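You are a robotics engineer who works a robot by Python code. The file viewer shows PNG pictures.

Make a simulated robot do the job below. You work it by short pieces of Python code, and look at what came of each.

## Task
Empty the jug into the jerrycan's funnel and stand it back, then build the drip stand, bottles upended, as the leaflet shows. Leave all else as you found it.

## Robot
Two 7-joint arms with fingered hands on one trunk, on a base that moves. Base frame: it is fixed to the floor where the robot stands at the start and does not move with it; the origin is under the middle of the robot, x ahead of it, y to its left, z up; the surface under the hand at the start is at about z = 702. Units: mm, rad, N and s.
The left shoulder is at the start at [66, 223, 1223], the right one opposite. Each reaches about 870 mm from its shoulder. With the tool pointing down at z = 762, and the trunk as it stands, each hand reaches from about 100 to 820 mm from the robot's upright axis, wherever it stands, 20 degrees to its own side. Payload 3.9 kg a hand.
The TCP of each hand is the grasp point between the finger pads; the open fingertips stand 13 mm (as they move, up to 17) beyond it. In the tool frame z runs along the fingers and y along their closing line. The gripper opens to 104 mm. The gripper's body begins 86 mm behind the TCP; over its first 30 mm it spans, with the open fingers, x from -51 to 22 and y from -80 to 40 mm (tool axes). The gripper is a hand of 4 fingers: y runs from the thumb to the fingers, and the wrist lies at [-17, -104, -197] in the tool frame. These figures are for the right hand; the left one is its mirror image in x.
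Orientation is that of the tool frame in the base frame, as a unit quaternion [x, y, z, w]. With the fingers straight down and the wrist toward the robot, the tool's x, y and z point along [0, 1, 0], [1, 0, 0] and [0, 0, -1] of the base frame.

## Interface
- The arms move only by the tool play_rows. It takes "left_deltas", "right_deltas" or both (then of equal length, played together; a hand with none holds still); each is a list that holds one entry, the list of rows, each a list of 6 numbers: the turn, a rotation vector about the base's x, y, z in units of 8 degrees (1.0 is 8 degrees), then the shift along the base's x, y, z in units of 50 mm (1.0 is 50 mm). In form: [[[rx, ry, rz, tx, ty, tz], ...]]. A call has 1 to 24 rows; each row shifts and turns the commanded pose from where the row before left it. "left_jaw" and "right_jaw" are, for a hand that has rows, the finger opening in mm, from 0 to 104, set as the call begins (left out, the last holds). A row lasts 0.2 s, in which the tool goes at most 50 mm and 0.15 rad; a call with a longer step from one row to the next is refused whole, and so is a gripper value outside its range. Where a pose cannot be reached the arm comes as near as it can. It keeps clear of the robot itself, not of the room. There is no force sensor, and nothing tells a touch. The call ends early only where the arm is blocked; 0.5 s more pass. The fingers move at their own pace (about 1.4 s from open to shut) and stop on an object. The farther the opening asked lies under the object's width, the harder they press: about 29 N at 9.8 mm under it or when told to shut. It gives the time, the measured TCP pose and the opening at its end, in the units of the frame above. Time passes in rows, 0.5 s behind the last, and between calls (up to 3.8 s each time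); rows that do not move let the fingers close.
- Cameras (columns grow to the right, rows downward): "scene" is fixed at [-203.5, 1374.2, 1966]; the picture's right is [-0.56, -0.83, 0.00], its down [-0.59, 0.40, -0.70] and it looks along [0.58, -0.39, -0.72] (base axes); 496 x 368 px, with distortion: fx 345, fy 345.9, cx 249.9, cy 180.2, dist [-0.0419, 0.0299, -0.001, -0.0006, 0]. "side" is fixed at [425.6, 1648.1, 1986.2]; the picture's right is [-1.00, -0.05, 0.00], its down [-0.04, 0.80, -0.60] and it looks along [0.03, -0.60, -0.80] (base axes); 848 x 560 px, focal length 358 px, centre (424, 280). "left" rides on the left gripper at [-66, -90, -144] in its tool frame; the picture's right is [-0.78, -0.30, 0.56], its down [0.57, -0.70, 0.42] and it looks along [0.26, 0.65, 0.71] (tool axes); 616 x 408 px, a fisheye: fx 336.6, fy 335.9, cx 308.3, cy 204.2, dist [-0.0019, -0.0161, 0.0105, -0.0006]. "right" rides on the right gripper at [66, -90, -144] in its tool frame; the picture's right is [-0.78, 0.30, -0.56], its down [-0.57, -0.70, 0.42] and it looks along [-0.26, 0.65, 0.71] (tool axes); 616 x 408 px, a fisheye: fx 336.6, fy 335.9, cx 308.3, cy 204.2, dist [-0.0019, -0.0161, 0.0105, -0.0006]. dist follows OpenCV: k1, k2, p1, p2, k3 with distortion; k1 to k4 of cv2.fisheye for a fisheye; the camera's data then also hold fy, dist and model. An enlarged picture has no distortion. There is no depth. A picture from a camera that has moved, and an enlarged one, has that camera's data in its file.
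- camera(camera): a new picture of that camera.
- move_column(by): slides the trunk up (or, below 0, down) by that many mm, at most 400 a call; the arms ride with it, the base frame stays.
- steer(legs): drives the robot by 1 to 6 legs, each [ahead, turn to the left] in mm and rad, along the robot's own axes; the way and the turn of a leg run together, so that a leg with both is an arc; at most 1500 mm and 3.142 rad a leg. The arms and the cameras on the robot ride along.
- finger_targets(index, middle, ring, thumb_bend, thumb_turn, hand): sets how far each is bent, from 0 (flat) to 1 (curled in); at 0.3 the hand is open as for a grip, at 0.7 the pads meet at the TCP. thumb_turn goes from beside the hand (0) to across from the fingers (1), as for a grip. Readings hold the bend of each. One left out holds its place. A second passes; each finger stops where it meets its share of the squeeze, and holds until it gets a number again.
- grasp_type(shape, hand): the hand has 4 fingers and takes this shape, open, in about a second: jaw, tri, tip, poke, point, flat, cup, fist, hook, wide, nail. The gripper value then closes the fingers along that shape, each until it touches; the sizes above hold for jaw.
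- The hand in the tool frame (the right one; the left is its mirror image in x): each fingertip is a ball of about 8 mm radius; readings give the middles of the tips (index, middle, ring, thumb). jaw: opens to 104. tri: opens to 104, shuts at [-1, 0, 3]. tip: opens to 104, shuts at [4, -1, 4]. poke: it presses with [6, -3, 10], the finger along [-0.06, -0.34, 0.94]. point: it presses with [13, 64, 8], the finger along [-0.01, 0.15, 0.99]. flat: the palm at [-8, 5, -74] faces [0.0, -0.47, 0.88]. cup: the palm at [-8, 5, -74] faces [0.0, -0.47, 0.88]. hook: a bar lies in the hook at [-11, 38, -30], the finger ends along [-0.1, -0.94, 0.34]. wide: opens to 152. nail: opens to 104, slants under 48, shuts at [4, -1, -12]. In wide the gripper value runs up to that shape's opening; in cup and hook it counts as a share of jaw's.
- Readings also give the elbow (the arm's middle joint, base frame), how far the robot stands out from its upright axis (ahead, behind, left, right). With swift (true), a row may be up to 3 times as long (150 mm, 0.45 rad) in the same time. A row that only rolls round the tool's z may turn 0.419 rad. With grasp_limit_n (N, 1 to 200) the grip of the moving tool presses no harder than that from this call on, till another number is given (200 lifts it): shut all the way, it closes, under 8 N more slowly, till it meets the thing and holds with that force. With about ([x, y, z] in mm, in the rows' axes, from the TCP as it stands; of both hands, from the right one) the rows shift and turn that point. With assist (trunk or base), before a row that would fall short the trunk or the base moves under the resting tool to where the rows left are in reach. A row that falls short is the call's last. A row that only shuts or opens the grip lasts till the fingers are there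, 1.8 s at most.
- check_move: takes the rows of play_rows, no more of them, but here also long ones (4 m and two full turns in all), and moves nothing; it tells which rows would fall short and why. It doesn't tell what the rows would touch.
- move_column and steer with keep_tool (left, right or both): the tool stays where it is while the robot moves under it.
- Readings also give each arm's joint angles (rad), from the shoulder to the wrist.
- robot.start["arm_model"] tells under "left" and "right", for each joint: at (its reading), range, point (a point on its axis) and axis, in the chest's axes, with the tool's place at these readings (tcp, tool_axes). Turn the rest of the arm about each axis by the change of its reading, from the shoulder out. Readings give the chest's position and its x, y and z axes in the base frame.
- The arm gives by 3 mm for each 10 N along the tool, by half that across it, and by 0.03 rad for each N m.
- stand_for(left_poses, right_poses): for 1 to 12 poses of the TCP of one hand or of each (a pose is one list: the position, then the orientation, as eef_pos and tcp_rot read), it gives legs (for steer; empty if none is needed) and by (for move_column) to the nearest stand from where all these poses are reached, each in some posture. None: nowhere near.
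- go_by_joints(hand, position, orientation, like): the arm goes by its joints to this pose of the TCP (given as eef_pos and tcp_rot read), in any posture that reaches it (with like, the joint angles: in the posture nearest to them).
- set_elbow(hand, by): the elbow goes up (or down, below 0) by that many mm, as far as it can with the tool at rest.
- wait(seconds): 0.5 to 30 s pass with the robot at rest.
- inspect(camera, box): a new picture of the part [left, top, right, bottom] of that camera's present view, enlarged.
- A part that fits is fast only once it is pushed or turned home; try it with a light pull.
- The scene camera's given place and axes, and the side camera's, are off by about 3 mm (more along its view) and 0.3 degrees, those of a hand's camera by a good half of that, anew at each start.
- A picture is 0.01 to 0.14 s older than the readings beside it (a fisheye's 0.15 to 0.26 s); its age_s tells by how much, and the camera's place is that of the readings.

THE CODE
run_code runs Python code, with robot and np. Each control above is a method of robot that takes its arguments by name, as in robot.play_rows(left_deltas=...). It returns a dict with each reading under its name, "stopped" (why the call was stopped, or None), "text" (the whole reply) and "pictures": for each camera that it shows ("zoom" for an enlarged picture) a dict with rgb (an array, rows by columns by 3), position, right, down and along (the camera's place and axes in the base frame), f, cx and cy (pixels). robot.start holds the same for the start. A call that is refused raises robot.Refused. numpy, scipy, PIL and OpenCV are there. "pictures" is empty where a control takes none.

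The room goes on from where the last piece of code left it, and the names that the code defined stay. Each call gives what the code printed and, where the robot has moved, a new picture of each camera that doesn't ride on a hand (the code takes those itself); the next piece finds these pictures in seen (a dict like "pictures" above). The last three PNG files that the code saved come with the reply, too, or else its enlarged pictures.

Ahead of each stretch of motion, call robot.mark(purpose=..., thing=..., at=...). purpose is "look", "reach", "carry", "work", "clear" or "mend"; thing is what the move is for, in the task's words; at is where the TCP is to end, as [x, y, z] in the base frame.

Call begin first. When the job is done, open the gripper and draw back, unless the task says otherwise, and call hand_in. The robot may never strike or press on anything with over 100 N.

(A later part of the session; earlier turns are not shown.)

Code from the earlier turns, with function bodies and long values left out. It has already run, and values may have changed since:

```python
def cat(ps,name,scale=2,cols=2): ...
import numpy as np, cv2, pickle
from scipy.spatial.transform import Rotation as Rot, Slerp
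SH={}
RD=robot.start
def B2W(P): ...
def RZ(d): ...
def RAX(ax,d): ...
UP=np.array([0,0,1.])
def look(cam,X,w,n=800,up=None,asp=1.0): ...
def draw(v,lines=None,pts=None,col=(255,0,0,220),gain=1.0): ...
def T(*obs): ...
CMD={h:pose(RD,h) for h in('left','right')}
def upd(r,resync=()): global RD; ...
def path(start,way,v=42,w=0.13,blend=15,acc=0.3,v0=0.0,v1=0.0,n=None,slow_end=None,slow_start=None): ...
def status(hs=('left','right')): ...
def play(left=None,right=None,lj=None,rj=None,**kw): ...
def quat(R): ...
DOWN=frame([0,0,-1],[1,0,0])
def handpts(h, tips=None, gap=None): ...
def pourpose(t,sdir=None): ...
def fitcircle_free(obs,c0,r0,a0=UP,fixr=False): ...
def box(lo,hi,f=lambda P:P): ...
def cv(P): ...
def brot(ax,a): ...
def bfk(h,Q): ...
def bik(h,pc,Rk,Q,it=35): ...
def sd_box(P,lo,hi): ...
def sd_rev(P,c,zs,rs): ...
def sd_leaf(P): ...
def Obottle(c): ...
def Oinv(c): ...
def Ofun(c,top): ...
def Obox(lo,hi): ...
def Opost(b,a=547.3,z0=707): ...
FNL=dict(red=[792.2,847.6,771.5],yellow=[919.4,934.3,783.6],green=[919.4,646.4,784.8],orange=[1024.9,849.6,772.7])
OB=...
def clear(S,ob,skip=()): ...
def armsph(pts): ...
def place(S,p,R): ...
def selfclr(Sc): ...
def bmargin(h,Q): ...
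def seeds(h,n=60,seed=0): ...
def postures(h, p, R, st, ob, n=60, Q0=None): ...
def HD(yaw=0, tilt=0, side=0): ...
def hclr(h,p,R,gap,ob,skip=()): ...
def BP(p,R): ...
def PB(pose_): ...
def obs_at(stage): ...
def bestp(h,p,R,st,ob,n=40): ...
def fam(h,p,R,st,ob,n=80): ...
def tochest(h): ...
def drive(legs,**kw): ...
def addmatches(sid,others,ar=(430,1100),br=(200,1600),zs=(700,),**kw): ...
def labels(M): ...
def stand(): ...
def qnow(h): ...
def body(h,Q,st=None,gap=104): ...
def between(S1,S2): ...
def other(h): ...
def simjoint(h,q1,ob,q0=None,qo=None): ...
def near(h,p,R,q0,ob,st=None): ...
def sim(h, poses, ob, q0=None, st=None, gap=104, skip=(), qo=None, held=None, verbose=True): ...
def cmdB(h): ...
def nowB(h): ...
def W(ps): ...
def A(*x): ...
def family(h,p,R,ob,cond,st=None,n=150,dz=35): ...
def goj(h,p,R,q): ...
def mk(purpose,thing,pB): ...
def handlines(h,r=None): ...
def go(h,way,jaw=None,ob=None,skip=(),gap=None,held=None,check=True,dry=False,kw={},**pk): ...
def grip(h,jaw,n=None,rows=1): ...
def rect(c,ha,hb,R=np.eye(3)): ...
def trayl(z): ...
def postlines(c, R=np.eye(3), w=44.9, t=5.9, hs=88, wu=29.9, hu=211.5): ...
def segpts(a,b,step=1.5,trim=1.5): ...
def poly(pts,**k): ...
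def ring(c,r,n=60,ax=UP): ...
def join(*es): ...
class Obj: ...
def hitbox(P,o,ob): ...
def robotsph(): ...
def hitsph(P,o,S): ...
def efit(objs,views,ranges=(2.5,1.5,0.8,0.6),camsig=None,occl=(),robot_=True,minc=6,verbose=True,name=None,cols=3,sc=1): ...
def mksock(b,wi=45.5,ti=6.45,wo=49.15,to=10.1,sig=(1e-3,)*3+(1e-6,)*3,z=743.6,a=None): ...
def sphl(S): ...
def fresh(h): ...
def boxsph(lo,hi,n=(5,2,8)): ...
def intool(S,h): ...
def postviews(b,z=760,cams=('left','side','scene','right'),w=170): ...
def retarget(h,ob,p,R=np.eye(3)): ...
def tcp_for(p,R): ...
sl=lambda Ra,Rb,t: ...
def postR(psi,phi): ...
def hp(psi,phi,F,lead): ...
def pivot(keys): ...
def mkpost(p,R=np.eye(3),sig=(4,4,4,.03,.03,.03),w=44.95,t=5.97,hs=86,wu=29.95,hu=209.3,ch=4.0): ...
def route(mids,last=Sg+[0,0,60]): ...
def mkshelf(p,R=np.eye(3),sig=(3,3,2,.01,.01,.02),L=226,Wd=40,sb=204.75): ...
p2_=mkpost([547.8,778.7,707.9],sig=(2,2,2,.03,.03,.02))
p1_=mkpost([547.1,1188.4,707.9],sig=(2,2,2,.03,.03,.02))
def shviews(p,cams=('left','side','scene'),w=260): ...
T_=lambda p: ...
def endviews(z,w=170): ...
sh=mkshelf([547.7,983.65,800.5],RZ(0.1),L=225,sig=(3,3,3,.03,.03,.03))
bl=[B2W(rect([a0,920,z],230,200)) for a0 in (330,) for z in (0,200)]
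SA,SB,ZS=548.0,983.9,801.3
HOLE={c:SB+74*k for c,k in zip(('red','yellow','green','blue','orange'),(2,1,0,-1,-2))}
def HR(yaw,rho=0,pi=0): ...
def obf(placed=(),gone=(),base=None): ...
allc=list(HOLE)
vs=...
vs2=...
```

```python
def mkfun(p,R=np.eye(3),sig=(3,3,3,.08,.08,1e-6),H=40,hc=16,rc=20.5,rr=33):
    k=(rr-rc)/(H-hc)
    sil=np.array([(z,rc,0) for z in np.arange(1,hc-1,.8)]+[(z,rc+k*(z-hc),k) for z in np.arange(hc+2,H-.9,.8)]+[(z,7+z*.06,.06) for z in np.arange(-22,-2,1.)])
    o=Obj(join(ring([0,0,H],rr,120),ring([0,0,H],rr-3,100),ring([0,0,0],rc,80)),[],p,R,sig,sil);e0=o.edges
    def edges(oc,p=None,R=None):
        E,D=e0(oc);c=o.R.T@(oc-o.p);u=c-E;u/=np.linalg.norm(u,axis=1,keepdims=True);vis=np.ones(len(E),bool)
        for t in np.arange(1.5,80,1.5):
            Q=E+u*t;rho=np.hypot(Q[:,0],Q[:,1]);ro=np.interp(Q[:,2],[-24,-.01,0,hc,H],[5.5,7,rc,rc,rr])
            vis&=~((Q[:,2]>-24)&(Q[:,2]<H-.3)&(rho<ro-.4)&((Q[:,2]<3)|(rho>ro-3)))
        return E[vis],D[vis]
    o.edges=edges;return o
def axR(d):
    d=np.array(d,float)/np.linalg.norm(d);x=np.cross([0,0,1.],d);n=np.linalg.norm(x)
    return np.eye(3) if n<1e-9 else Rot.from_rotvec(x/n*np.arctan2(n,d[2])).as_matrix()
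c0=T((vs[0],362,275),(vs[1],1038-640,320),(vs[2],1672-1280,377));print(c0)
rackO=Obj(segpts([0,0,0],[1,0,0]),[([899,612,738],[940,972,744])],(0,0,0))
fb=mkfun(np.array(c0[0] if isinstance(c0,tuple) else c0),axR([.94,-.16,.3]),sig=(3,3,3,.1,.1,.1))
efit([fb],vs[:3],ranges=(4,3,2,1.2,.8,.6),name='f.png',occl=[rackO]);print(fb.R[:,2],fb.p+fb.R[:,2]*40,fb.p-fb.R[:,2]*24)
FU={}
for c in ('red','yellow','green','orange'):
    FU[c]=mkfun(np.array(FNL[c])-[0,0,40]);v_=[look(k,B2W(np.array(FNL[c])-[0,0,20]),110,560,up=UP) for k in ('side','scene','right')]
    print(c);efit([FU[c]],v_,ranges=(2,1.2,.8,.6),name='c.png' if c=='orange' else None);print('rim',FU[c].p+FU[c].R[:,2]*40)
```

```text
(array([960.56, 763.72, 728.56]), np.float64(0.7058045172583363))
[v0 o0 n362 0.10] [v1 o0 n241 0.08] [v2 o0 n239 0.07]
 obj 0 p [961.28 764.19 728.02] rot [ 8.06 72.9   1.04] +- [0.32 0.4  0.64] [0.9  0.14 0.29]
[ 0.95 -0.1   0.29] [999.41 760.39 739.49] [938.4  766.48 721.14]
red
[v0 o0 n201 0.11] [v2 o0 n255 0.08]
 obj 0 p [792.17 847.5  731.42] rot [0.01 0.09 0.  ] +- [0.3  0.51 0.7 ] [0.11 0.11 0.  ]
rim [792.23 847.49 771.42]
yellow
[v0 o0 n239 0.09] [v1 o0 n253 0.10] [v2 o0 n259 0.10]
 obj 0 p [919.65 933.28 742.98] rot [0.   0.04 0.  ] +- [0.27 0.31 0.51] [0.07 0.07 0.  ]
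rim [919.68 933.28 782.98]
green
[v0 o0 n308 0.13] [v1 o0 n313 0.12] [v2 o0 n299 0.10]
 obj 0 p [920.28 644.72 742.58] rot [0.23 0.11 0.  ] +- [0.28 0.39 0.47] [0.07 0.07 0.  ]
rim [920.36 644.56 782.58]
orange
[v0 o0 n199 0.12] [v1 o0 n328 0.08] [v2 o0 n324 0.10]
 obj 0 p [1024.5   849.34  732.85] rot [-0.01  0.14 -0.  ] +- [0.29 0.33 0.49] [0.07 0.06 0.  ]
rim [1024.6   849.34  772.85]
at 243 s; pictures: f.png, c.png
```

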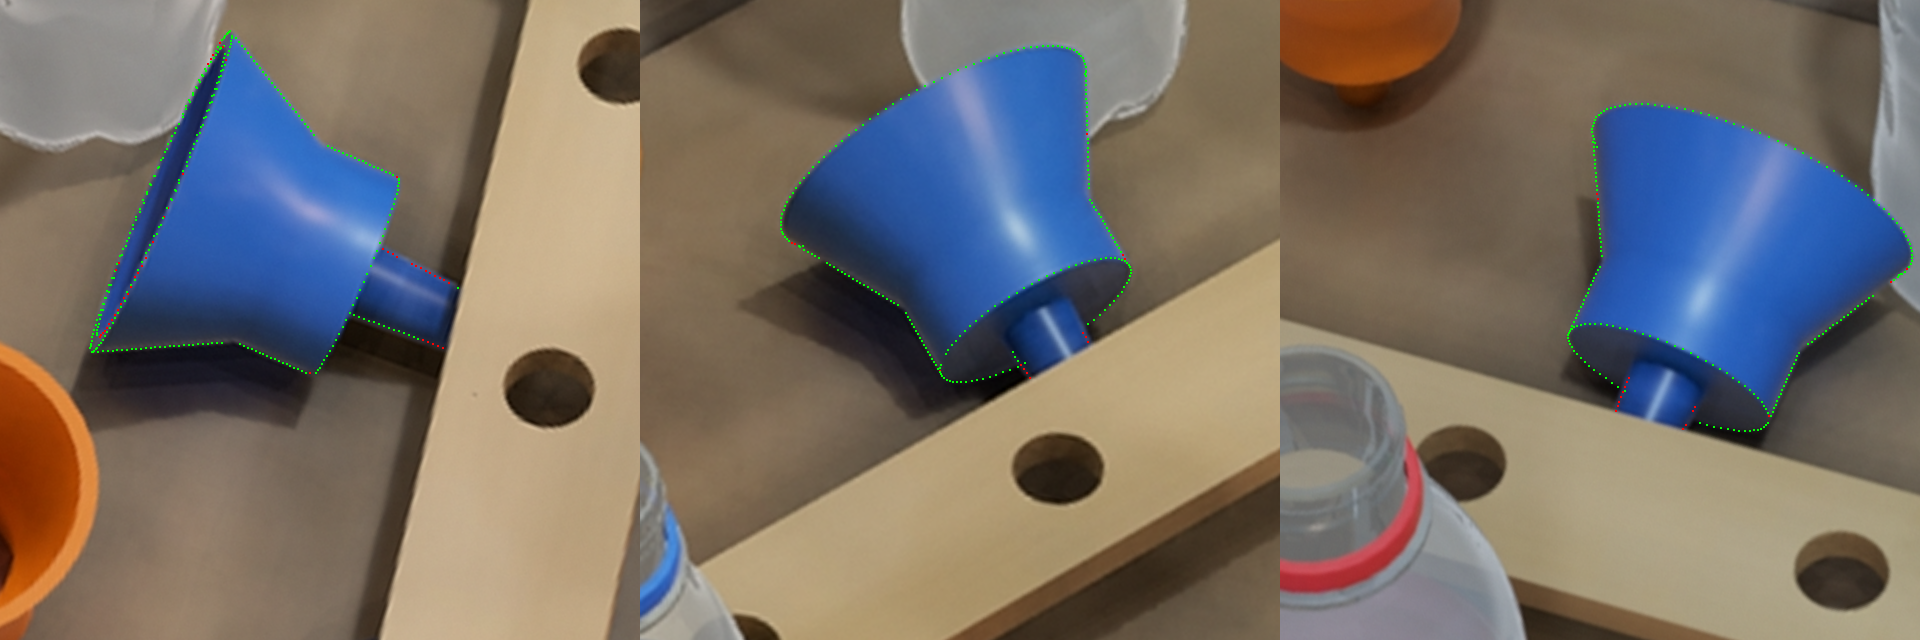

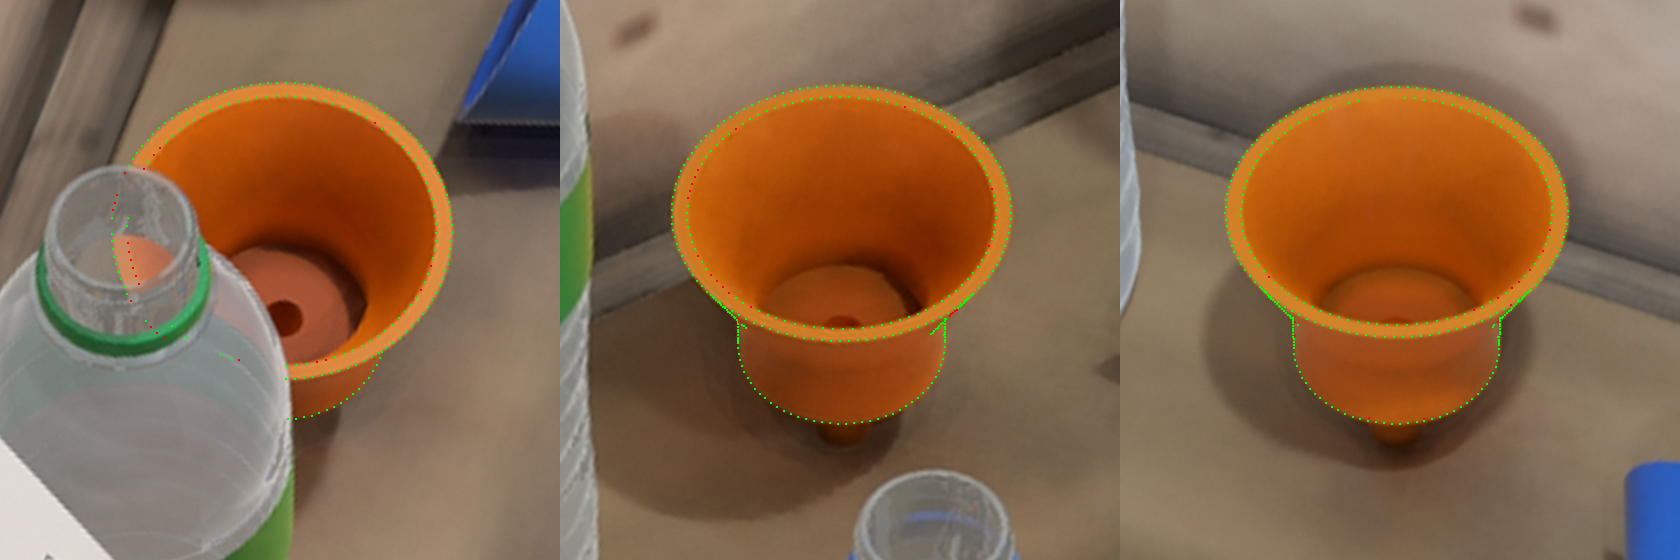

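```python
for c in FU: FNL[c]=list(FU[c].p+FU[c].R[:,2]*40);OB['f_'+c]=Ofun(FNL[c][:2],FNL[c][2])
def Ofun3(p,R):
    p=np.array(p,float);R=R.copy()
    return lambda P:sd_rev((P-p)@R,[0,0],np.array([-24,-.1,0,16,40.]),[5.5,7,20.5,20.5,33])
OB['f_blue']=Ofun3(fb.p,fb.R)
o=obf(gone=('orange','yellow','red','green'));p=np.array(FNL['orange'])-[0,0,3]
for h in ('left','right'):
    for rho in (10,15,20,25,30):
        for pi in (-6,0,6):
            pk=[(yaw,min(hclr(h,p+[0,0,d],HR(yaw,rho,pi),74,o) for d in (0,40,80,120))) for yaw in range(-90,31,10)]
            g_=[x for x in pk if x[1][0]>=9]
            if g_: print(h,rho,pi,g_)
tasks=[('red pick','left',np.array(FNL['red'])-[0,0,3],HR(0,8)),('red place','left',[SA,HOLE['red'],ZS+37],HR(-12,8)),
('yel pick','left',np.array(FNL['yellow'])-[0,0,3],HR(-70,0)),('yel place','left',[SA,HOLE['yellow'],ZS+37],HR(-20,0)),('yel place180','left',[SA,HOLE['yellow'],ZS+37],HR(175,0)),
('gr pick','right',np.array(FNL['green'])-[0,0,3],HR(10,0)),('gr place','right',[SA,HOLE['green'],ZS+37],HR(20,0)),('gr place180','right',[SA,HOLE['green'],ZS+37],HR(180,0)),
('or pick','right',p,HR(-40,20)),('or place','right',[SA,HOLE['orange'],ZS+37],HR(-172,20)),('or pickL','left',p,HR(-55,22)),('or placeL','left',[SA,HOLE['orange'],ZS+37],HR(170,22))]
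for nm,h,p_,R_ in tasks:
    out=[]
    for a0 in (180,240,300):
        for z in (1110,1170,1229,1300):
            b=bestp(h,p_,R_,(a0,920,z,1),OB,n=24);out.append('  - ' if b is None else f'{b[0]:4.0f}')
        out.append('|')
    print(f'{nm:14s}',''.join(out))
```

```text
left 15 -6 [(-50, (11, 'wall'))]
left 15 0 [(-60, (9, 'b_green'))]
left 15 6 [(-60, (10, 'wall'))]
left 20 -6 [(-40, (10, 'wall'))]
left 20 0 [(-60, (14, 'wall')), (-50, (10, 'wall'))]
left 20 6 [(-70, (12, 'b_green')), (-60, (13, 'wall'))]
left 25 -6 [(-40, (11, 'b_blue')), (-30, (9, 'wall'))]
left 25 0 [(-60, (15, 'wall')), (-50, (12, 'wall'))]
left 25 6 [(-70, (12, 'b_green')), (-60, (14, 'wall')), (-50, (9, 'wall'))]
left 30 -6 [(-40, (13, 'wall')), (-30, (10, 'b_red'))]
left 30 0 [(-50, (13, 'wall')), (-40, (10, 'wall'))]
left 30 6 [(-70, (12, 'b_green')), (-60, (15, 'wall')), (-50, (12, 'wall'))]
right 10 -6 [(-40, (11, 'b_blue')), (-30, (11, 'wall'))]
right 10 0 [(-40, (12, 'b_green'))]
right 15 -6 [(-40, (11, 'b_blue')), (-30, (14, 'wall')), (-20, (9, 'wall'))]
right 15 0 [(-40, (15, 'wall')), (-30, (9, 'wall'))]
right 15 6 [(-40, (11, 'wall'))]
right 20 -6 [(-40, (14, 'b_blue')), (-30, (16, 'wall')), (-20, (11, 'wall'))]
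right 20 0 [(-50, (15, 'b_yellow')), (-40, (17, 'wall')), (-30, (11, 'wall'))]
right 20 6 [(-60, (9, 'b_green')), (-50, (14, 'b_yellow')), (-40, (13, 'wall'))]
right 25 -6 [(-40, (17, 'b_yellow')), (-30, (18, 'wall')), (-20, (12, 'wall'))]
right 25 0 [(-50, (13, 'b_yellow')), (-40, (17, 'b_yellow')), (-30, (12, 'wall'))]
right 25 6 [(-60, (12, 'b_yellow')), (-50, (12, 'b_yellow')), (-40, (15, 'wall'))]
right 30 -6 [(-40, (15, 'b_yellow')), (-30, (14, 'b_red')), (-10, (9, 'wall'))]
right 30 0 [(-50, (12, 'b_yellow')), (-40, (15, 'b_yellow')), (-30, (14, 'wall'))]
right 30 6 [(-60, (12, 'b_yellow')), (-50, (11, 'b_yellow')), (-40, (15, 'b_yellow')), (-30, (9, 'wall'))]
red pick         68  57  50  29|  62  54  46  38|  63  53  45  37|
red place         4   8  14  31|  -   -    6  23|  -   -    4  18|
yel pick         -   -   -   - |  26  66  50  - |  20  59  67  67|
yel place         3   8  19  31|  -   -    3  23|  -   -    6  19|
yel place180     23  34  37  49|  21  32  35  51|  23  24  33  33|
gr pick          35  37  39  - |  35  29  38  39|  28  28  32  35|
gr place         33  39  44  62|  22  28  30  55| -11 -11  -3  49|
gr place180      20  28  41  62|  36  24  64  58|  38  38  57  58|
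or pick          -   -   -   - |  19  26  -   - |  13  21  30  39|
or place         23  37  35  40|  18  31  37  34|  22  25  42  42|
or pickL         -   -   -   - |  -   -   -   - |   4   9  -   - |
or placeL        50  62  54  66|  52  61  38  76|  67  40  26  67|
at 243 s; pictures: none, as the robot has not moved
```

```python
t2=[t for t in tasks if t[0] in('red pick','red place','yel pick','yel place','gr pick','gr place','or pick','or place')]
t2+=[('red pickR','right',np.array(FNL['red'])-[0,0,3],HR(8,-10)),('red placeR','right',[SA,HOLE['red'],ZS+37],HR(3,-10)),('red place180','left',[SA,HOLE['red'],ZS+37],HR(175,6)),
('plate pick0','left',[799,1199,726],HR(0)),('plate pick180','left',[799,1207,726],HR(180)),('plate top0','left',[SA,980,960],HR(0)),('plate top180','left',[SA,988,960],HR(180)),
('yb neck','right',[1025.5,716.6,912],HR(-40,20)),('gb neck','right',[1024.8,938,912],HR(10,0,0))]
o=dict(OB);o.pop('plate')
for nm,h,p_,R_ in t2:
    out=[]
    for a0 in (260,290,320):
        for z in (1260,1300,1340,1380):
            b=bestp(h,p_,R_,(a0,920,z,1),o,n=24);out.append('  - ' if b is None else f'{b[0]:4.0f}')
        out.append('|')
    print(f'{nm:14s}',''.join(out))
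```

```text
red pick         42  37  33  22|  41  36  42  27|  41  39  38  31|
red place         8  21  35  50|   6  18  33  48|   4  17  32  47|
yel pick         61  -   -   - |  67  65  -   - |  67  67  66  - |
yel place         9  21  35  51|   6  20  33  49|   4  18  32  48|
gr pick          37  37  39  38|  37  35  37  38|  38  35  36  38|
gr place         40  55  64  76|  27  53  62  76|  14  49  61  75|
or pick          -   -   -   - |  34  29  -   - |  27  32  26  - |
or place         36  31  40  36|  42  33  31  38|  41  42  34  36|
red pickR        33  26  25  37|  26  21  31  39|  28  23  31  41|
red placeR       12  16  11   7|  16  12  10   8|  11  12  11   9|
red place180     30  41  51  64|  24  26  42  55|  15  24  34  47|
plate pick0      31  32  33  33|  36  35  36  37|  41  39  39  40|
plate pick180    -   -   -   - |  35  -   -   - |  39  30  -   - |
plate top0        3   5  11  23|  -  -12  -9  19|  -  -42 -29  11|
plate top180     23  34  42  43|  23  27  42  39|  22  40  30  31|
yb neck          69  64  82  69|  60  52  58  75|  53  66  67  64|
gb neck          43  24  -   - |  51  47  41  31|  63  61  56  43|
at 243 s; pictures: none, as the robot has not moved
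```

```python
st0=stand();hd=np.radians(st0[3]);dv=np.array([125*np.cos(hd),125*np.sin(hd),72]);st1=(st0[0]+dv[0],st0[1]+dv[1],st0[2]+72,st0[3]);print(st1)
p0,R0=cmdB('left');p0=p0+dv;print(hclr('left',p0,R0,94,OB))
gr=np.array(FNL['red'])-[0,0,3];gy=np.array(FNL['yellow'])-[0,0,3];rho=8
for nm,mids in (('-90',[(np.array([660,985,960.]),HR(-165,0)),(np.array([700,930,1010.]),HR(-90,rho)),(np.array([770,865,990.]),HR(-20,rho))]),
                ('-90s',[(np.array([660,985,960.]),HR(-165,0)),(np.array([700,930,1010.]),HD(-100,0,-20)),(np.array([770,865,990.]),HD(-25,10,-15))]),
                ('+90',[(np.array([660,985,960.]),HR(165,0)),(np.array([700,930,1010.]),HR(90,rho)),(np.array([770,865,990.]),HR(20,rho))])):
    ps=path((p0,R0),mids+[(gr+[0,0,150],HR(0,rho)),(gr,HR(0,rho))],blend=25,w=0.14)
    Q=sim('left',ps,OB,st=st1,gap=76,skip=('f_red',));print(nm,np.abs(np.diff(Q,axis=0)).max(0))
    pr=np.array([SA,HOLE['red'],ZS+37])
    ps=path((gr,HR(0,rho)),[(gr+[0,0,40],HR(0,rho)),(np.array([690,870,900.]),HR(-5,rho)),(np.array([580,1090,930.]),HR(-15,rho)),(pr+[0,0,60],HR(-15,rho)),(pr,HR(-15,rho))],blend=25)
    Q=sim('left',ps,OB,st=st1,q0=Q[-1],gap=66,skip=('f_red',))
    ps=path((pr,HR(-15,rho)),[(pr+[0,0,50],HR(-15,rho)),(np.array([720,1060,1000.]),HR(-45,0)),(gy+[0,0,220],HR(-72,0)),(gy,HR(-72,0))],blend=25)
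    Q=sim('left',ps,OB,st=st1,q0=Q[-1],gap=76,skip=('f_red','f_yellow'))
```

```text
(np.float64(304.11692269338283), np.float64(921.9637826966997), np.float64(1300.5999999999997), np.float64(0.9714523739167702))
(34, 'b_orange')
left n=30 err 0.0 margin 0.03(q3@16) arm 80 b_orange@29 hand 15 b_red@29 other 213 self 123 qend [ 1.64 -0.17 -2.54  1.39  0.92 -0.81  2.48]
-90 [0.2  0.17 0.16 0.13 0.42 0.17 0.28]
left n=16 err 33.3 margin 0.03(q3@9) arm 82 b_orange@0 hand 8 b_orange@4 other 223 self 31 qend [ 0.98  1.26 -2.49  2.33 -0.65 -1.2   2.1 ]
left n=20 err 15.9 margin 0.03(q3@2) arm 67 leaf@19 hand 14 post1@0 other 321 self 56 qend [ 1.25  0.26 -2.39  0.71  0.47  0.5   1.24]
left n=31 err 0.0 margin 0.33(q4@19) arm 72 b_orange@30 hand 15 b_red@30 other 265 self 161 qend [ 1.12  0.16 -1.97  1.34  0.45 -1.18  1.98]
-90s [0.06 0.12 0.05 0.15 0.15 0.16 0.1 ]
left n=16 err 21.9 margin 0.03(q4@9) arm 76 b_orange@0 hand 8 b_orange@4 other 231 self -47 qend [-0.89  0.74 -0.59  2.33 -0.52 -0.69  0.68]
left n=20 err 200.7 margin 0.03(q4@2) arm 67 leaf@19 hand 14 post1@0 other 321 self 56 qend [ 1.25  0.26 -2.39  0.71  0.47  0.5   1.24]
left n=29 err 0.0 margin 0.31(q6@12) arm 79 b_orange@28 hand 15 b_red@28 other 215 self 176 qend [ 1.45 -0.04 -2.12  1.07 -2.2   0.95 -1.26]
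+90 [0.09 0.07 0.05 0.11 0.09 0.11 0.11]
left n=16 err 42.8 margin 0.03(q4@10) arm 82 b_orange@0 hand 8 b_orange@4 other 177 self 8 qend [ 1.91 -0.37 -2.54  2.36 -2.56  1.32  0.06]
left n=20 err 206.0 margin 0.03(q3@0) arm 67 leaf@19 hand 18 leaf@19 other 154 self 8 qend [ 1.36  0.07 -2.43  0.5  -2.83 -0.6  -1.53]
at 243 s; pictures: none, as the robot has not moved
```

```python
for dz in (70,110):
  st1=(st0[0],st0[1],st0[2]+dz,st0[3]);p0=cmdB('left')[0]+[0,0,dz]
  for nm,mids in (('-90s',[(np.array([570,985,970.]),HR(-165,0)),(np.array([660,930,1010.]),HD(-100,0,-20)),(np.array([760,865,990.]),HD(-25,10,-15))]),
                ('+90',[(np.array([570,985,970.]),HR(165,0)),(np.array([660,930,1010.]),HR(90,rho)),(np.array([760,865,990.]),HR(20,rho))])):
    ps=path((p0,R0),mids+[(gr+[0,0,150],HR(0,rho)),(gr,HR(0,rho))],blend=25,w=0.14)
    print(dz,nm);Q=sim('left',ps,OB,st=st1,gap=76,skip=('f_red',))
    ps=path((gr,HR(0,rho)),[(gr+[-3,0,40],HR(0,rho)),(np.array([690,848,880.]),HR(-3,rho)),(np.array([580,1060,905.]),HR(-15,rho)),(pr+[0,0,50],HR(-15,rho)),(pr,HR(-15,rho))],blend=25)
    Q=sim('left',ps,OB,st=st1,q0=Q[-1],gap=66,skip=('f_red',))
```

```text
70 -90s
left n=31 err 0.0 margin 0.33(q2@30) arm 80 b_orange@30 hand 15 b_red@30 other 303 self 173 qend [ 1.23 -0.07 -2.16  0.77  0.86 -0.8   1.77]
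left n=16 err 0.0 margin 0.03(q3@11) arm 83 b_orange@0 hand 14 post1@15 other 306 self 121 qend [ 1.33  1.16 -2.51  2.19 -0.36 -0.95  2.17]
70 +90
left n=30 err 0.0 margin 0.23(q2@29) arm 80 b_orange@29 hand 15 b_red@29 other 219 self 164 qend [ 1.25 -0.17 -2.02  0.34 -1.96  0.71 -1.92]
left n=16 err 9.7 margin 0.03(q5@12) arm 83 b_orange@0 hand 12 post1@15 other 290 self 121 qend [-0.41  0.74 -0.23  2.18 -2.83  0.91 -2.94]
110 -90s
left n=31 err 4.7 margin 0.05(q3@30) arm 80 b_orange@30 hand 17 b_red@29 other 281 self 127 qend [ 1.07 -0.3  -2.52  0.35  1.22 -0.63  1.64]
left n=16 err 0.2 margin 0.03(q3@13) arm 83 b_orange@0 hand 14 post1@15 other 280 self 130 qend [ 1.27  1.04 -2.52  2.06 -0.38 -0.96  2.28]
110 +90
left n=29 err 13.6 margin 0.03(q4@27) arm 82 b_orange@28 hand 16 b_blue@28 other 241 self 133 qend [ 1.09 -0.29 -1.75  0.06 -2.22  0.62 -2.05]
left n=16 err 36.2 margin 0.03(q5@11) arm 84 b_orange@0 hand 17 b_orange@3 other 269 self 130 qend [ 1.67  0.44 -2.54  2.05 -2.83  1.01 -0.72]
at 243 s; pictures: none, as the robot has not moved
```

```python
def column(by,**kw):
    z0=RD['chest position'][2];r=upd(robot.move_column(by=by,**kw));k=kw.get('keep_tool')
    for h in CMD:
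        if k not in (h,'both'): CMD[h]=(CMD[h][0]+[0,0,by],CMD[h][1])
    print('trunk moved',RD['chest position'][2]-z0);return r
p,R=cmdB('left')
mk('clear','white shelf',p+[0,0,62])
r=play(left=W([(p-[0,0,1],R)]));r=grip('left',96)
r=column(62)
mk('reach','red funnel',gr)
r=upd(robot.grasp_type(shape='tri',hand='left'));status();print(r['left_fingertips'],r['left_bend'],r['left_shape'])
vs=endviews(800,200)
efit([sh],vs,ranges=(3,2,1.2,.8,.6),name='fit.png',sc=0.8,cols=3,occl=[p1_,p2_])
pn,Rn=nowB('left');cat([draw(look(c,B2W(pn+[0,0,30]),200,640,up=UP),handlines('left')) for c in ('left','scene','side')],'g.png',1,3)
```

```text
left gap 95.9 tips [[-12.0, 53.8, 4.4], [11.0, 56.1, 4.1], [33.8, 55.6, -0.4], [-0.5, -56.4, 1.9]] bend [0.33, 0.33, 0.33, 0.33, 0.98]
trunk moved 60.299999999999955
left B [545.31 987.36 857.7 ] err [-0.36  0.13  0.04] [ 0.1   0.11 -0.02] gap 103.9 q [ 1.37  0.6  -1.97  1.42 -0.96  1.23  0.76] elb [ 542.71 1219.95 1260.1 ]
right B [ 608.03  554.58 1326.9 ] err [-0.43 -1.33 -1.4 ] [ 0.07 -0.09  0.1 ] gap 103.8 q [ 1.48  2.39 -1.13  2.08 -1.13  1.05 -3.01] elb [ 157.62  456.57 1404.5 ]
t 247.6 chest [ 180.32  920.89 1288.8 ] base [-48.5, 938.9, 0.261]
[[-11.5, 58.8, 2.1], [11.0, 58.6, 4.0], [29.9, -8.1, -49.1], [0.5, -60.0, 1.1]] [0.3, 0.3, 0.92, 0.3, 0.98] tri
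[v0 o0 n253 0.02] [v1 o0 n267 0.06] [v2 o0 n175 0.07] [v3 o0 n286 0.06] [v4 o0 n49 0.05] [v5 o0 n255 0.05]
 obj 0 p [548.34 983.71 801.35] rot [ 0.03 -0.2   0.12] +- [0.19 0.18 0.23] [0.03 0.07 0.01]
at 248 s; pictures: scene, side, fit.png, g.png
```

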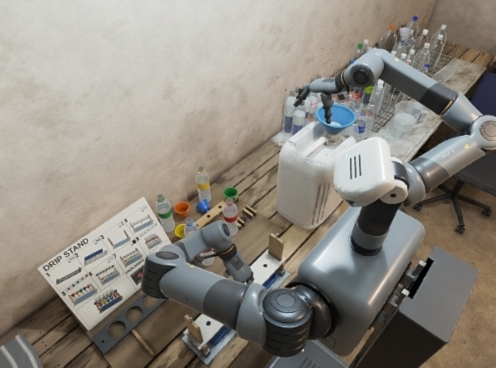

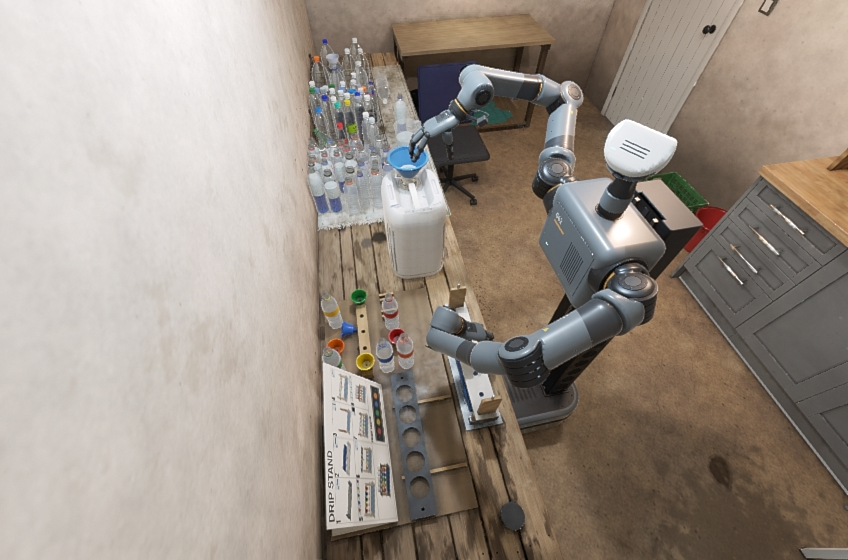

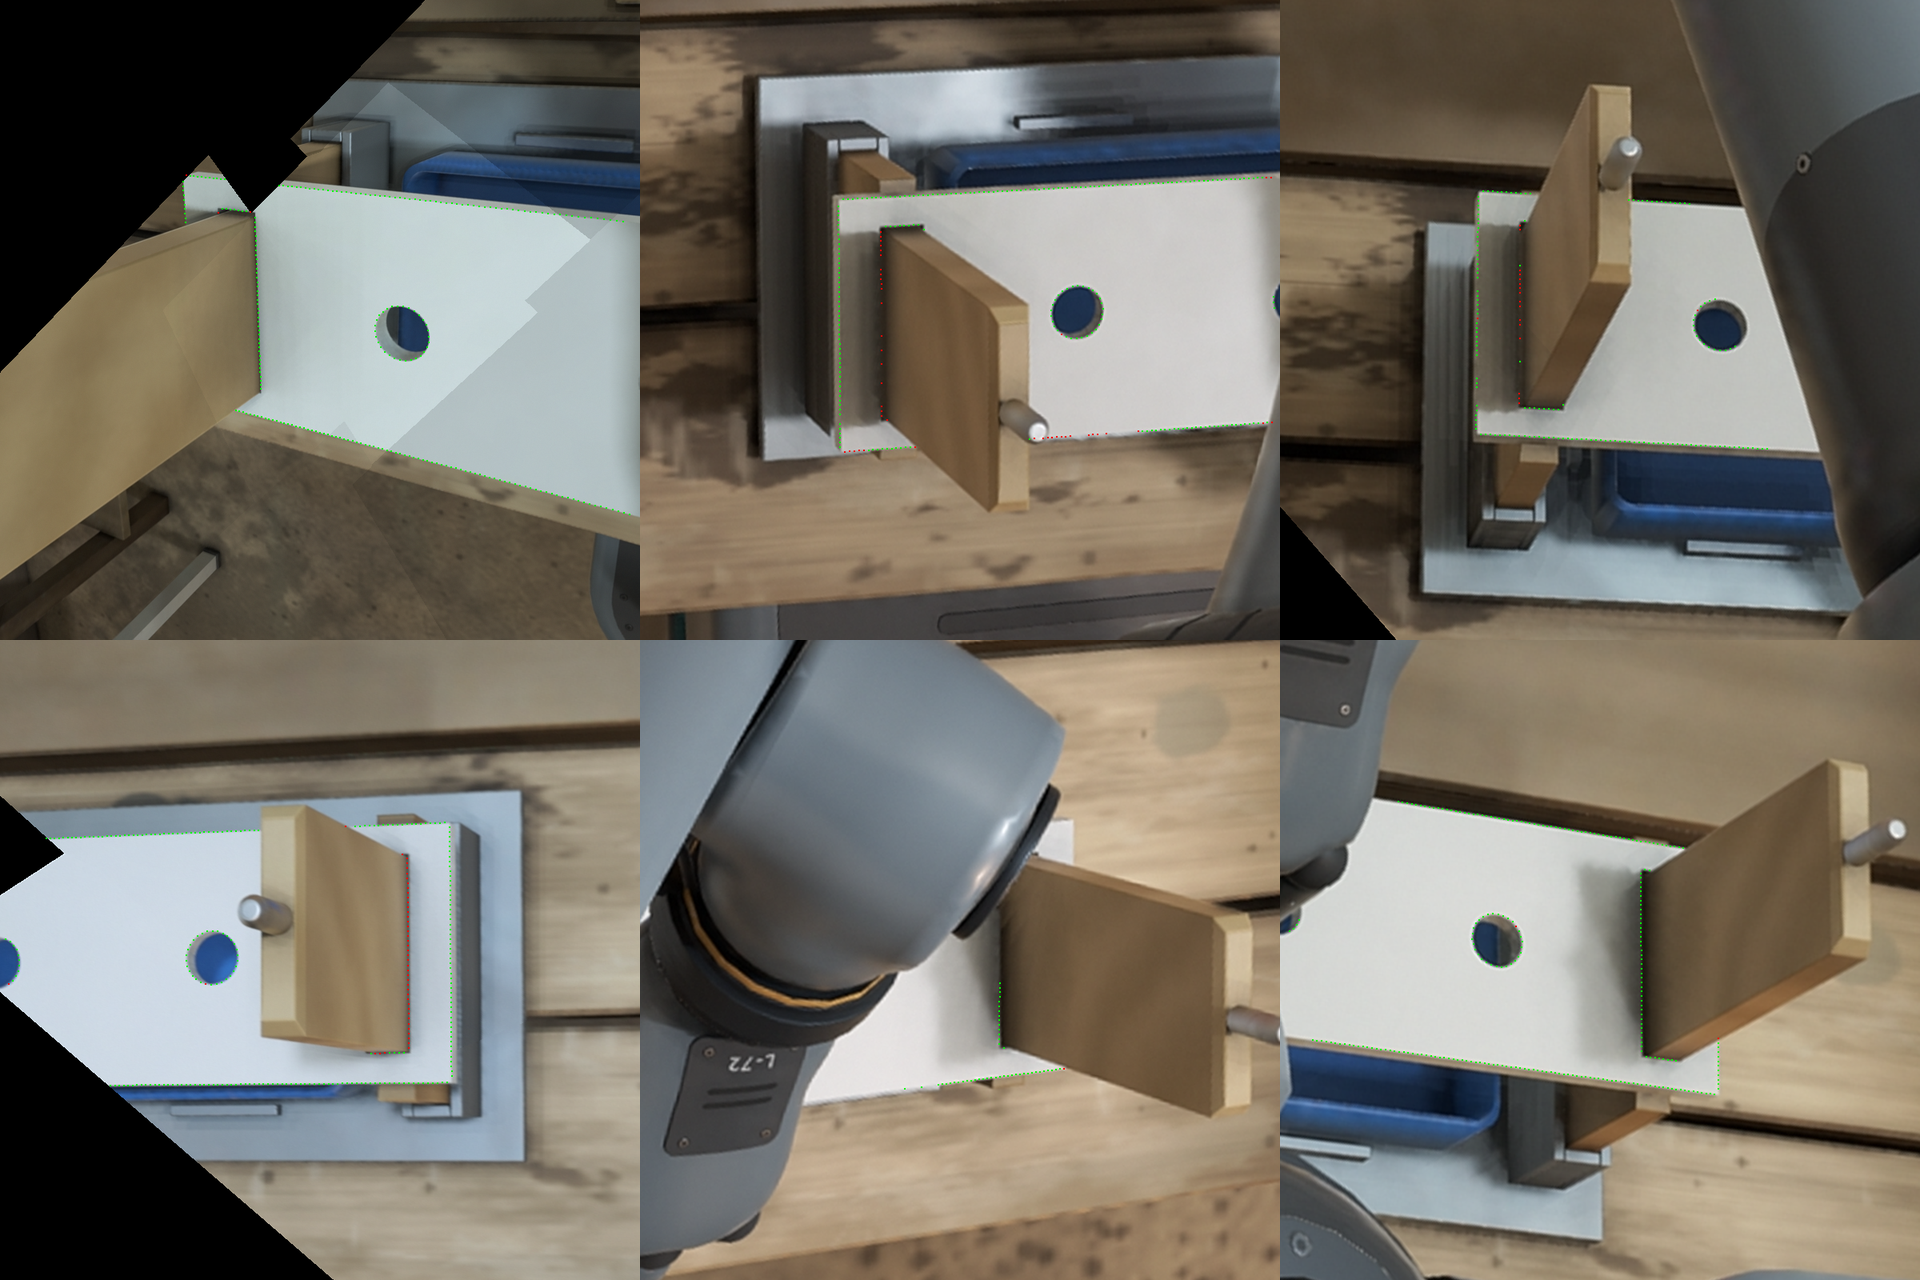

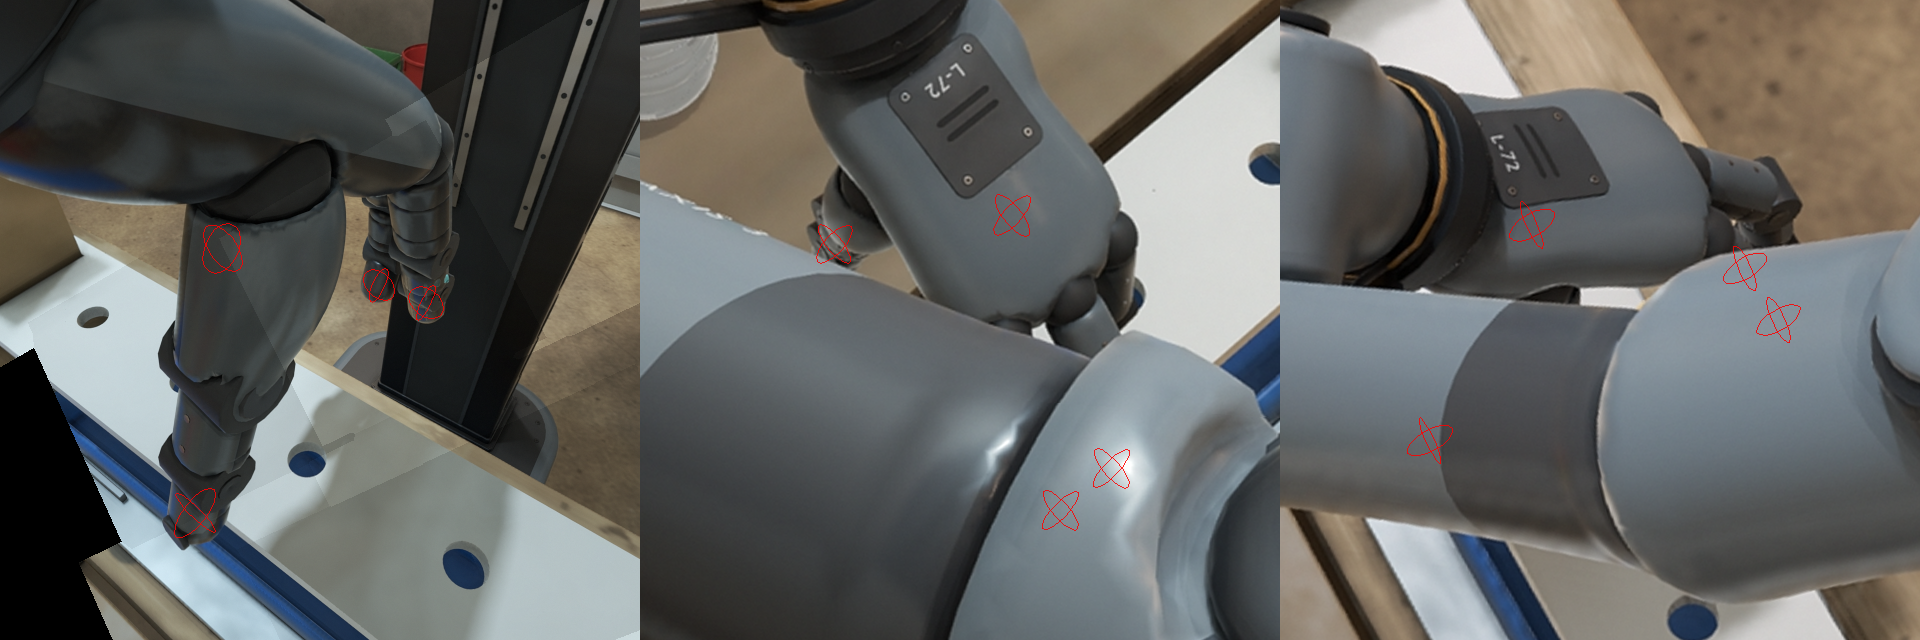

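```python
SHAPE={'left':'tri','right':'jaw'}
_handpts0=handpts
def handpts(h,tips=None,gap=None):
    S=_handpts0(h,tips,gap);sh_=SHAPE[h]
    if sh_ in('tri','tip'):
        sx=1 if h=='right' else -1;S=S.copy()
        for i0,x in (((24,-32),) if sh_=='tri' else ((24,-32),(12,-10))):
            K=np.array([[sx*x,31,-78,11],[sx*x,33,-36,10],[sx*x,8,-33,9],[sx*(x+2),-8,-49,8]],float);t=np.linspace(0,3,12)
            S[i0:i0+12]=np.array([np.interp(t,range(4),K[:,j]) for j in range(4)]).T
    return S
SA,SB,ZS=548.2,983.8,801.3
HOLE={c:SB+74*k for c,k in zip(('red','yellow','green','blue','orange'),(2,1,0,-1,-2))}
rho=7;Rr=HR(0,rho);gr=np.array(FNL['red'])+[1,0,-3]
way=[(np.array([570,985,970.]),HR(-165,0)),(np.array([660,930,1010.]),HD(-100,0,-20)),(np.array([760,865,990.]),HD(-25,10,-15)),(gr+[0,0,160],Rr),(gr+[0,0,28],Rr)]
r=go('left',way,jaw=76,ob=OB,skip=('f_red',),blend=25,w=0.14,slow_end=(40,18));status(('left',));print(r['left_fingertips'])
def funcheck(f,h,cams=('left','side','scene','right'),w=130,ranges=(4,3,2,1.2,.8,.6),extra=(),occl=()):
    vs=[look(c,B2W(f.p+f.R[:,2]*15),w,600,up=UP) for c in cams]
    efit([f]+list(extra),vs,ranges=ranges,name='fit.png',sc=0.8,cols=4,occl=list(occl))
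    pn,Rn=nowB(h);print('rim in tool',Rn.T@(f.p+f.R[:,2]*40-pn),'axis',f.R[:,2].round(3),'spout tip',f.p-f.R[:,2]*24);return vs
vs=funcheck(FU['red'],'left')
```

```text
left n=32 err 0.0 margin 0.42(q3@31) arm 89 b_orange@31 hand 21 b_red@31 other 293 self 195 qend [ 1.37  0.04 -2.15  1.01  0.87 -0.84  1.85]
left B [793.54 846.77 795.  ] err [ 0.31 -0.72 -1.42] [ 0.11  0.03 -0.03] gap 76.7 q [ 1.32  0.05 -2.07  0.99  0.81 -0.87  1.8 ] elb [ 528.54 1077.05 1197.5 ]
t 255.0 chest [ 180.39  920.77 1288.4 ] base [-48.5, 938.9, 0.261]
[[-10.8, 45.7, 3.9], [10.1, 46.0, 3.8], [29.8, -6.9, -53.6], [-0.3, -46.4, 2.5]]
[v0 o0 n172 0.06] [v1 o0 n103 0.13] [v3 o0 n60 0.12]
 obj 0 p [792.49 848.72 733.83] rot [-0.12 -0.08 -0.  ] +- [0.28 0.37 0.49] [0.13 0.13 0.  ]
rim in tool [-0.61 -1.09 21.26] axis [-0.  0.  1.] spout tip [792.52 848.67 709.83]
at 255 s; pictures: scene, side, fit.png
```

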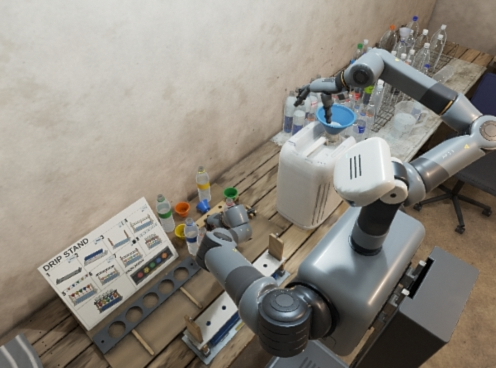

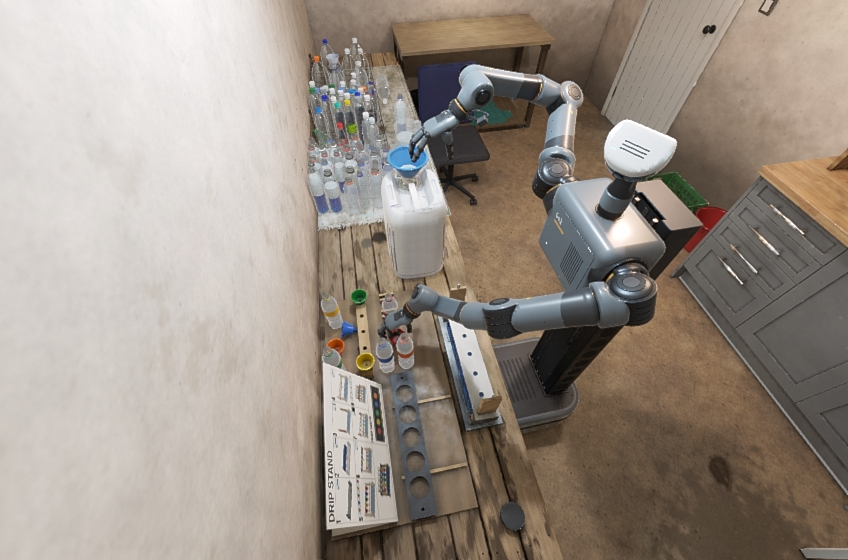

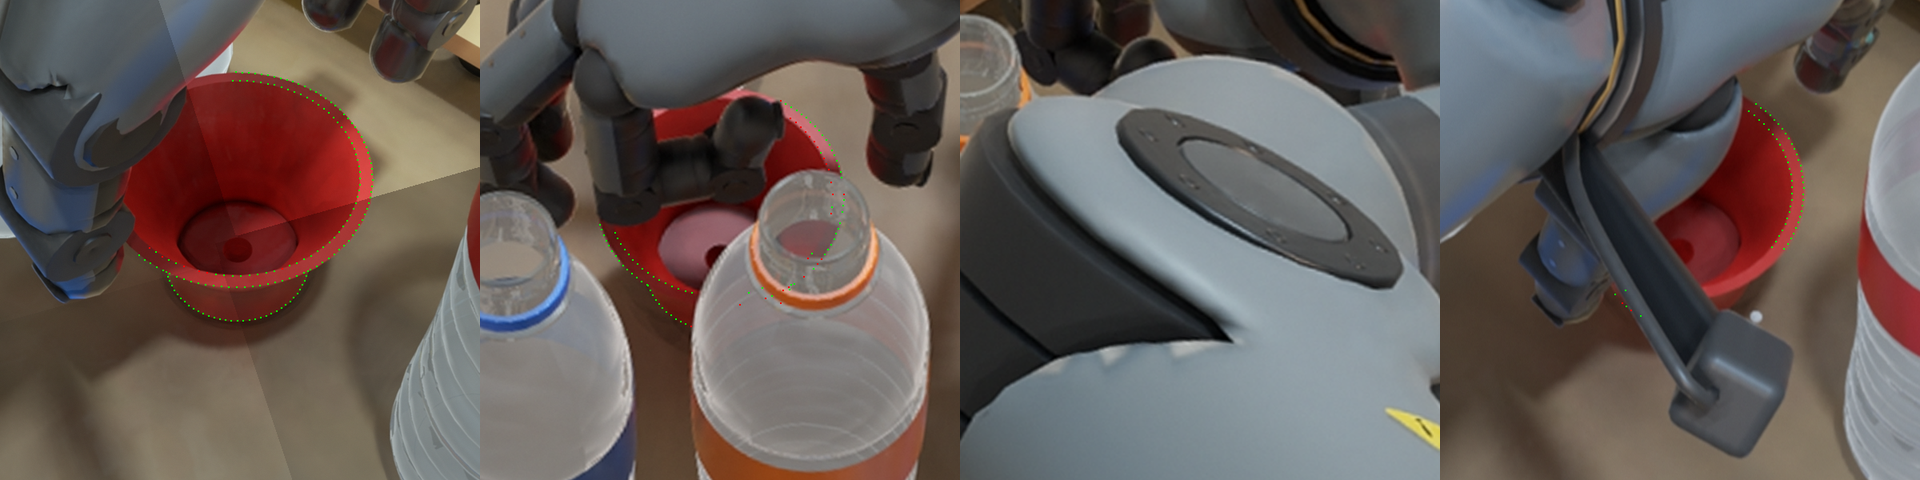

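```python
def tograsp(h,f,off=(0,-1,-4),R=None,damp=0.7):
    pn,Rn=nowB(h);pc,Rc_=cmdB(h);R=Rc_ if R is None else R
    return f.p+f.R[:,2]*40-R@np.array(off,float)+(pc-pn)*damp,R
r=go('left',[tograsp('left',FU['red'])],v=10,blend=0)
r=grip('left',0,7);status(('left',))
vs=funcheck(FU['red'],'left')
```

```text
left gap 56.8 tips [[-9.9, 35.2, 4.0], [10.9, 36.3, 4.1], [29.8, -6.9, -53.6], [0.3, -38.9, 2.8]] bend [0.49, 0.48, 0.95, 0.48, 0.99]
left B [793.95 850.48 771.4 ] err [0.73 0.69 0.55] [0.1  0.03 0.04] gap 56.8 q [ 1.25 -0.   -2.09  0.87  0.8  -0.83  1.78] elb [ 516.5  1067.98 1173.8 ]
t 258.0 chest [ 180.3   920.79 1288.4 ] base [-48.5, 938.9, 0.261]
[v0 o0 n190 0.10] [v1 o0 n34 0.18] [v3 o0 n85 0.13]
 obj 0 p [792.59 849.66 734.09] rot [1.26 1.66 0.  ] +- [0.31 0.38 0.51] [0.13 0.14 0.  ]
rim in tool [-1.36 -0.2  -2.85] axis [ 0.03 -0.02  1.  ] spout tip [791.9  850.19 710.1 ]
at 258 s; pictures: scene, side, fit.png
```

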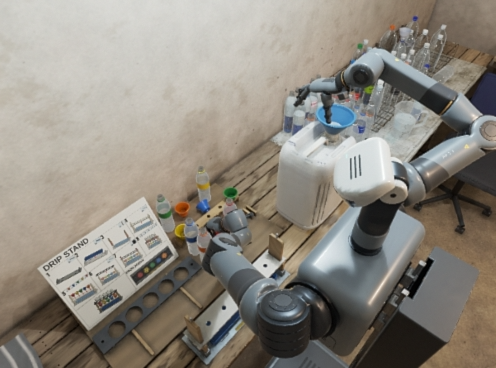

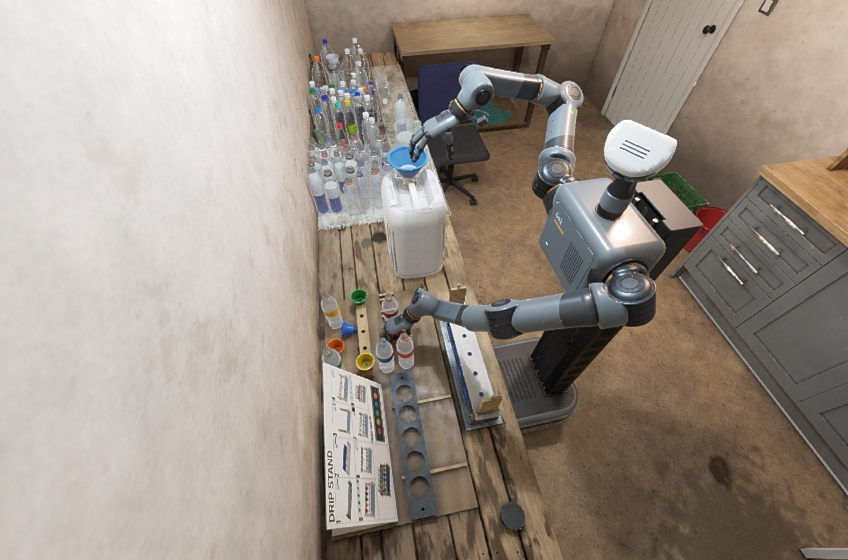

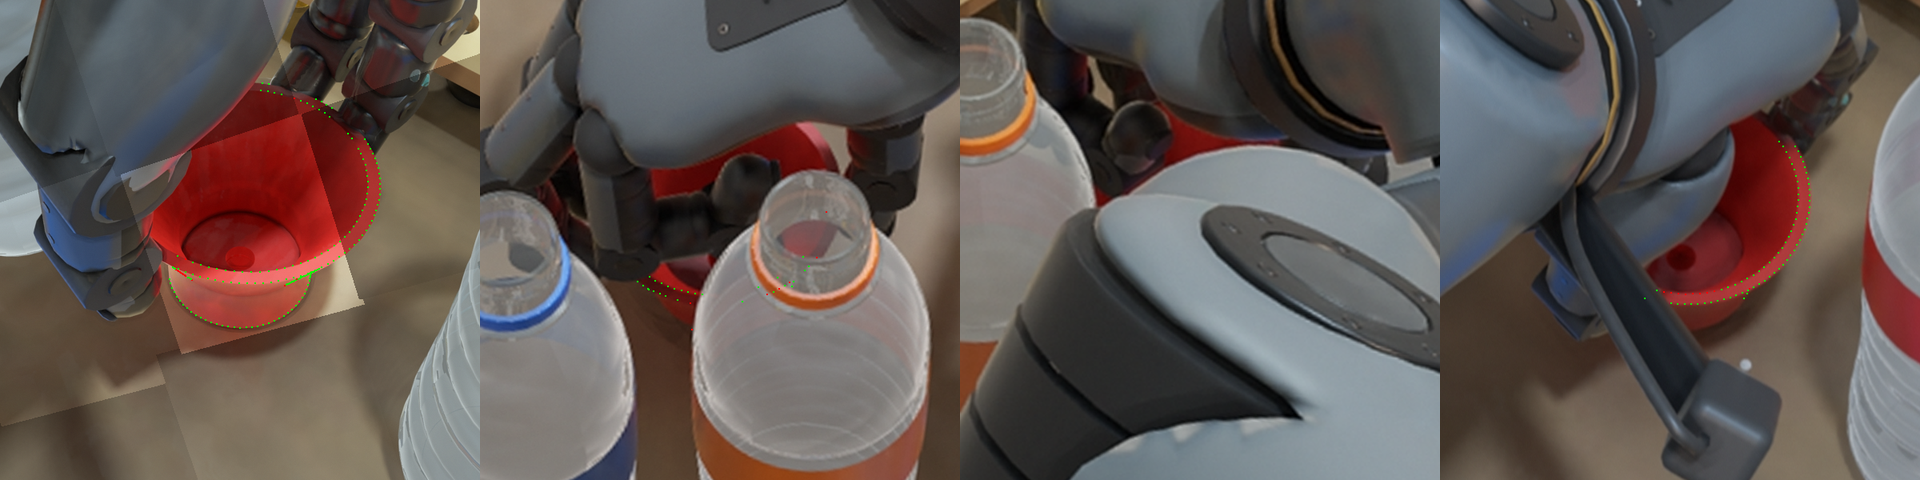

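```python
def heldfun(h,f):
    pc,Rc_=cmdB(h);S=[np.r_[f.p+f.R@[r_*np.cos(t),r_*np.sin(t),z],2.] for z,r_ in((39,31),(28,25),(2,18.5),(-22,4)) for t in np.linspace(0,2*np.pi,16,endpoint=False)]
    S=np.array(S);S[:,:3]=(S[:,:3]-pc)@Rc_;return S
f=FU['red'];OB.pop('f_red');pc,Rc0=cmdB('left')
tg=retarget('left',f,[SA,HOLE['red'],ZS+31],RZ(-15))
mk('carry','red funnel',tg[0]-[0,0,30])
way=[(pc+[-3,-1,40],Rc0),(np.array([690,845,885.]),RZ(-3)@Rc0),(np.array([590,1040,905.]),tg[1]),(tg[0]+[0,-4,24],tg[1]),tg]
r=go('left',way,ob=OB,gap=60,held=heldfun('left',f),blend=22,v=34,slow_start=(15,12),slow_end=(12,10));status(('left',));print(r['left_fingertips'])
def shelfO(): return mkshelf([SA,SB,ZS],RZ(0.12),L=225,sig=(.3,.3,.3,.001,.002,.001))
f.p=np.array([SA,HOLE['red'],ZS+31]);f.R=np.eye(3)
vs=funcheck(f,'left',extra=[shelfO()],occl=[p1_,p2_])
```

```text
left n=19 err 0.0 margin 0.03(q3@15) arm 79 b_orange@0 hand 15 post1@18 other 300 self 117 held 7 shelf@18 qend [ 1.4   1.31 -2.53  2.31 -0.41 -0.9   2.13]
left B [ 547.86 1131.6   867.5 ] err [-0.16 -1.22 -1.56] [0.12 0.05 0.22] gap 52.3 q [ 1.1   1.43 -2.22  2.33 -0.36 -0.89  1.92] elb [ 381.79 1406.75 1292.9 ]
t 262.2 chest [ 180.3   920.79 1286.1 ] base [-48.5, 938.9, 0.261]
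[[-9.9, 35.2, 4.0], [11.3, 34.7, 4.0], [30.4, -4.6, -63.9], [-0.7, -34.4, 3.1]]
[v0 o0 n165 0.10] [v0 o1 n111 0.04] [v1 o0 n63 0.08] [v1 o1 n77 0.08] [v2 o1 n7 0.01]
 obj 0 p [ 546.58 1130.17  834.65] rot [-0.77  0.38 -0.  ] +- [0.21 0.22 0.28] [0.12 0.15 0.  ]
 obj 1 p [548.08 984.16 800.97] rot [-0.04  0.03  0.12] +- [0.18 0.2  0.25] [0.05 0.1  0.05]
rim in tool [-0.39 -0.56 -7.24] axis [0.01 0.01 1.  ] spout tip [ 546.42 1129.84  810.65]
at 262 s; pictures: scene, side, fit.png
```

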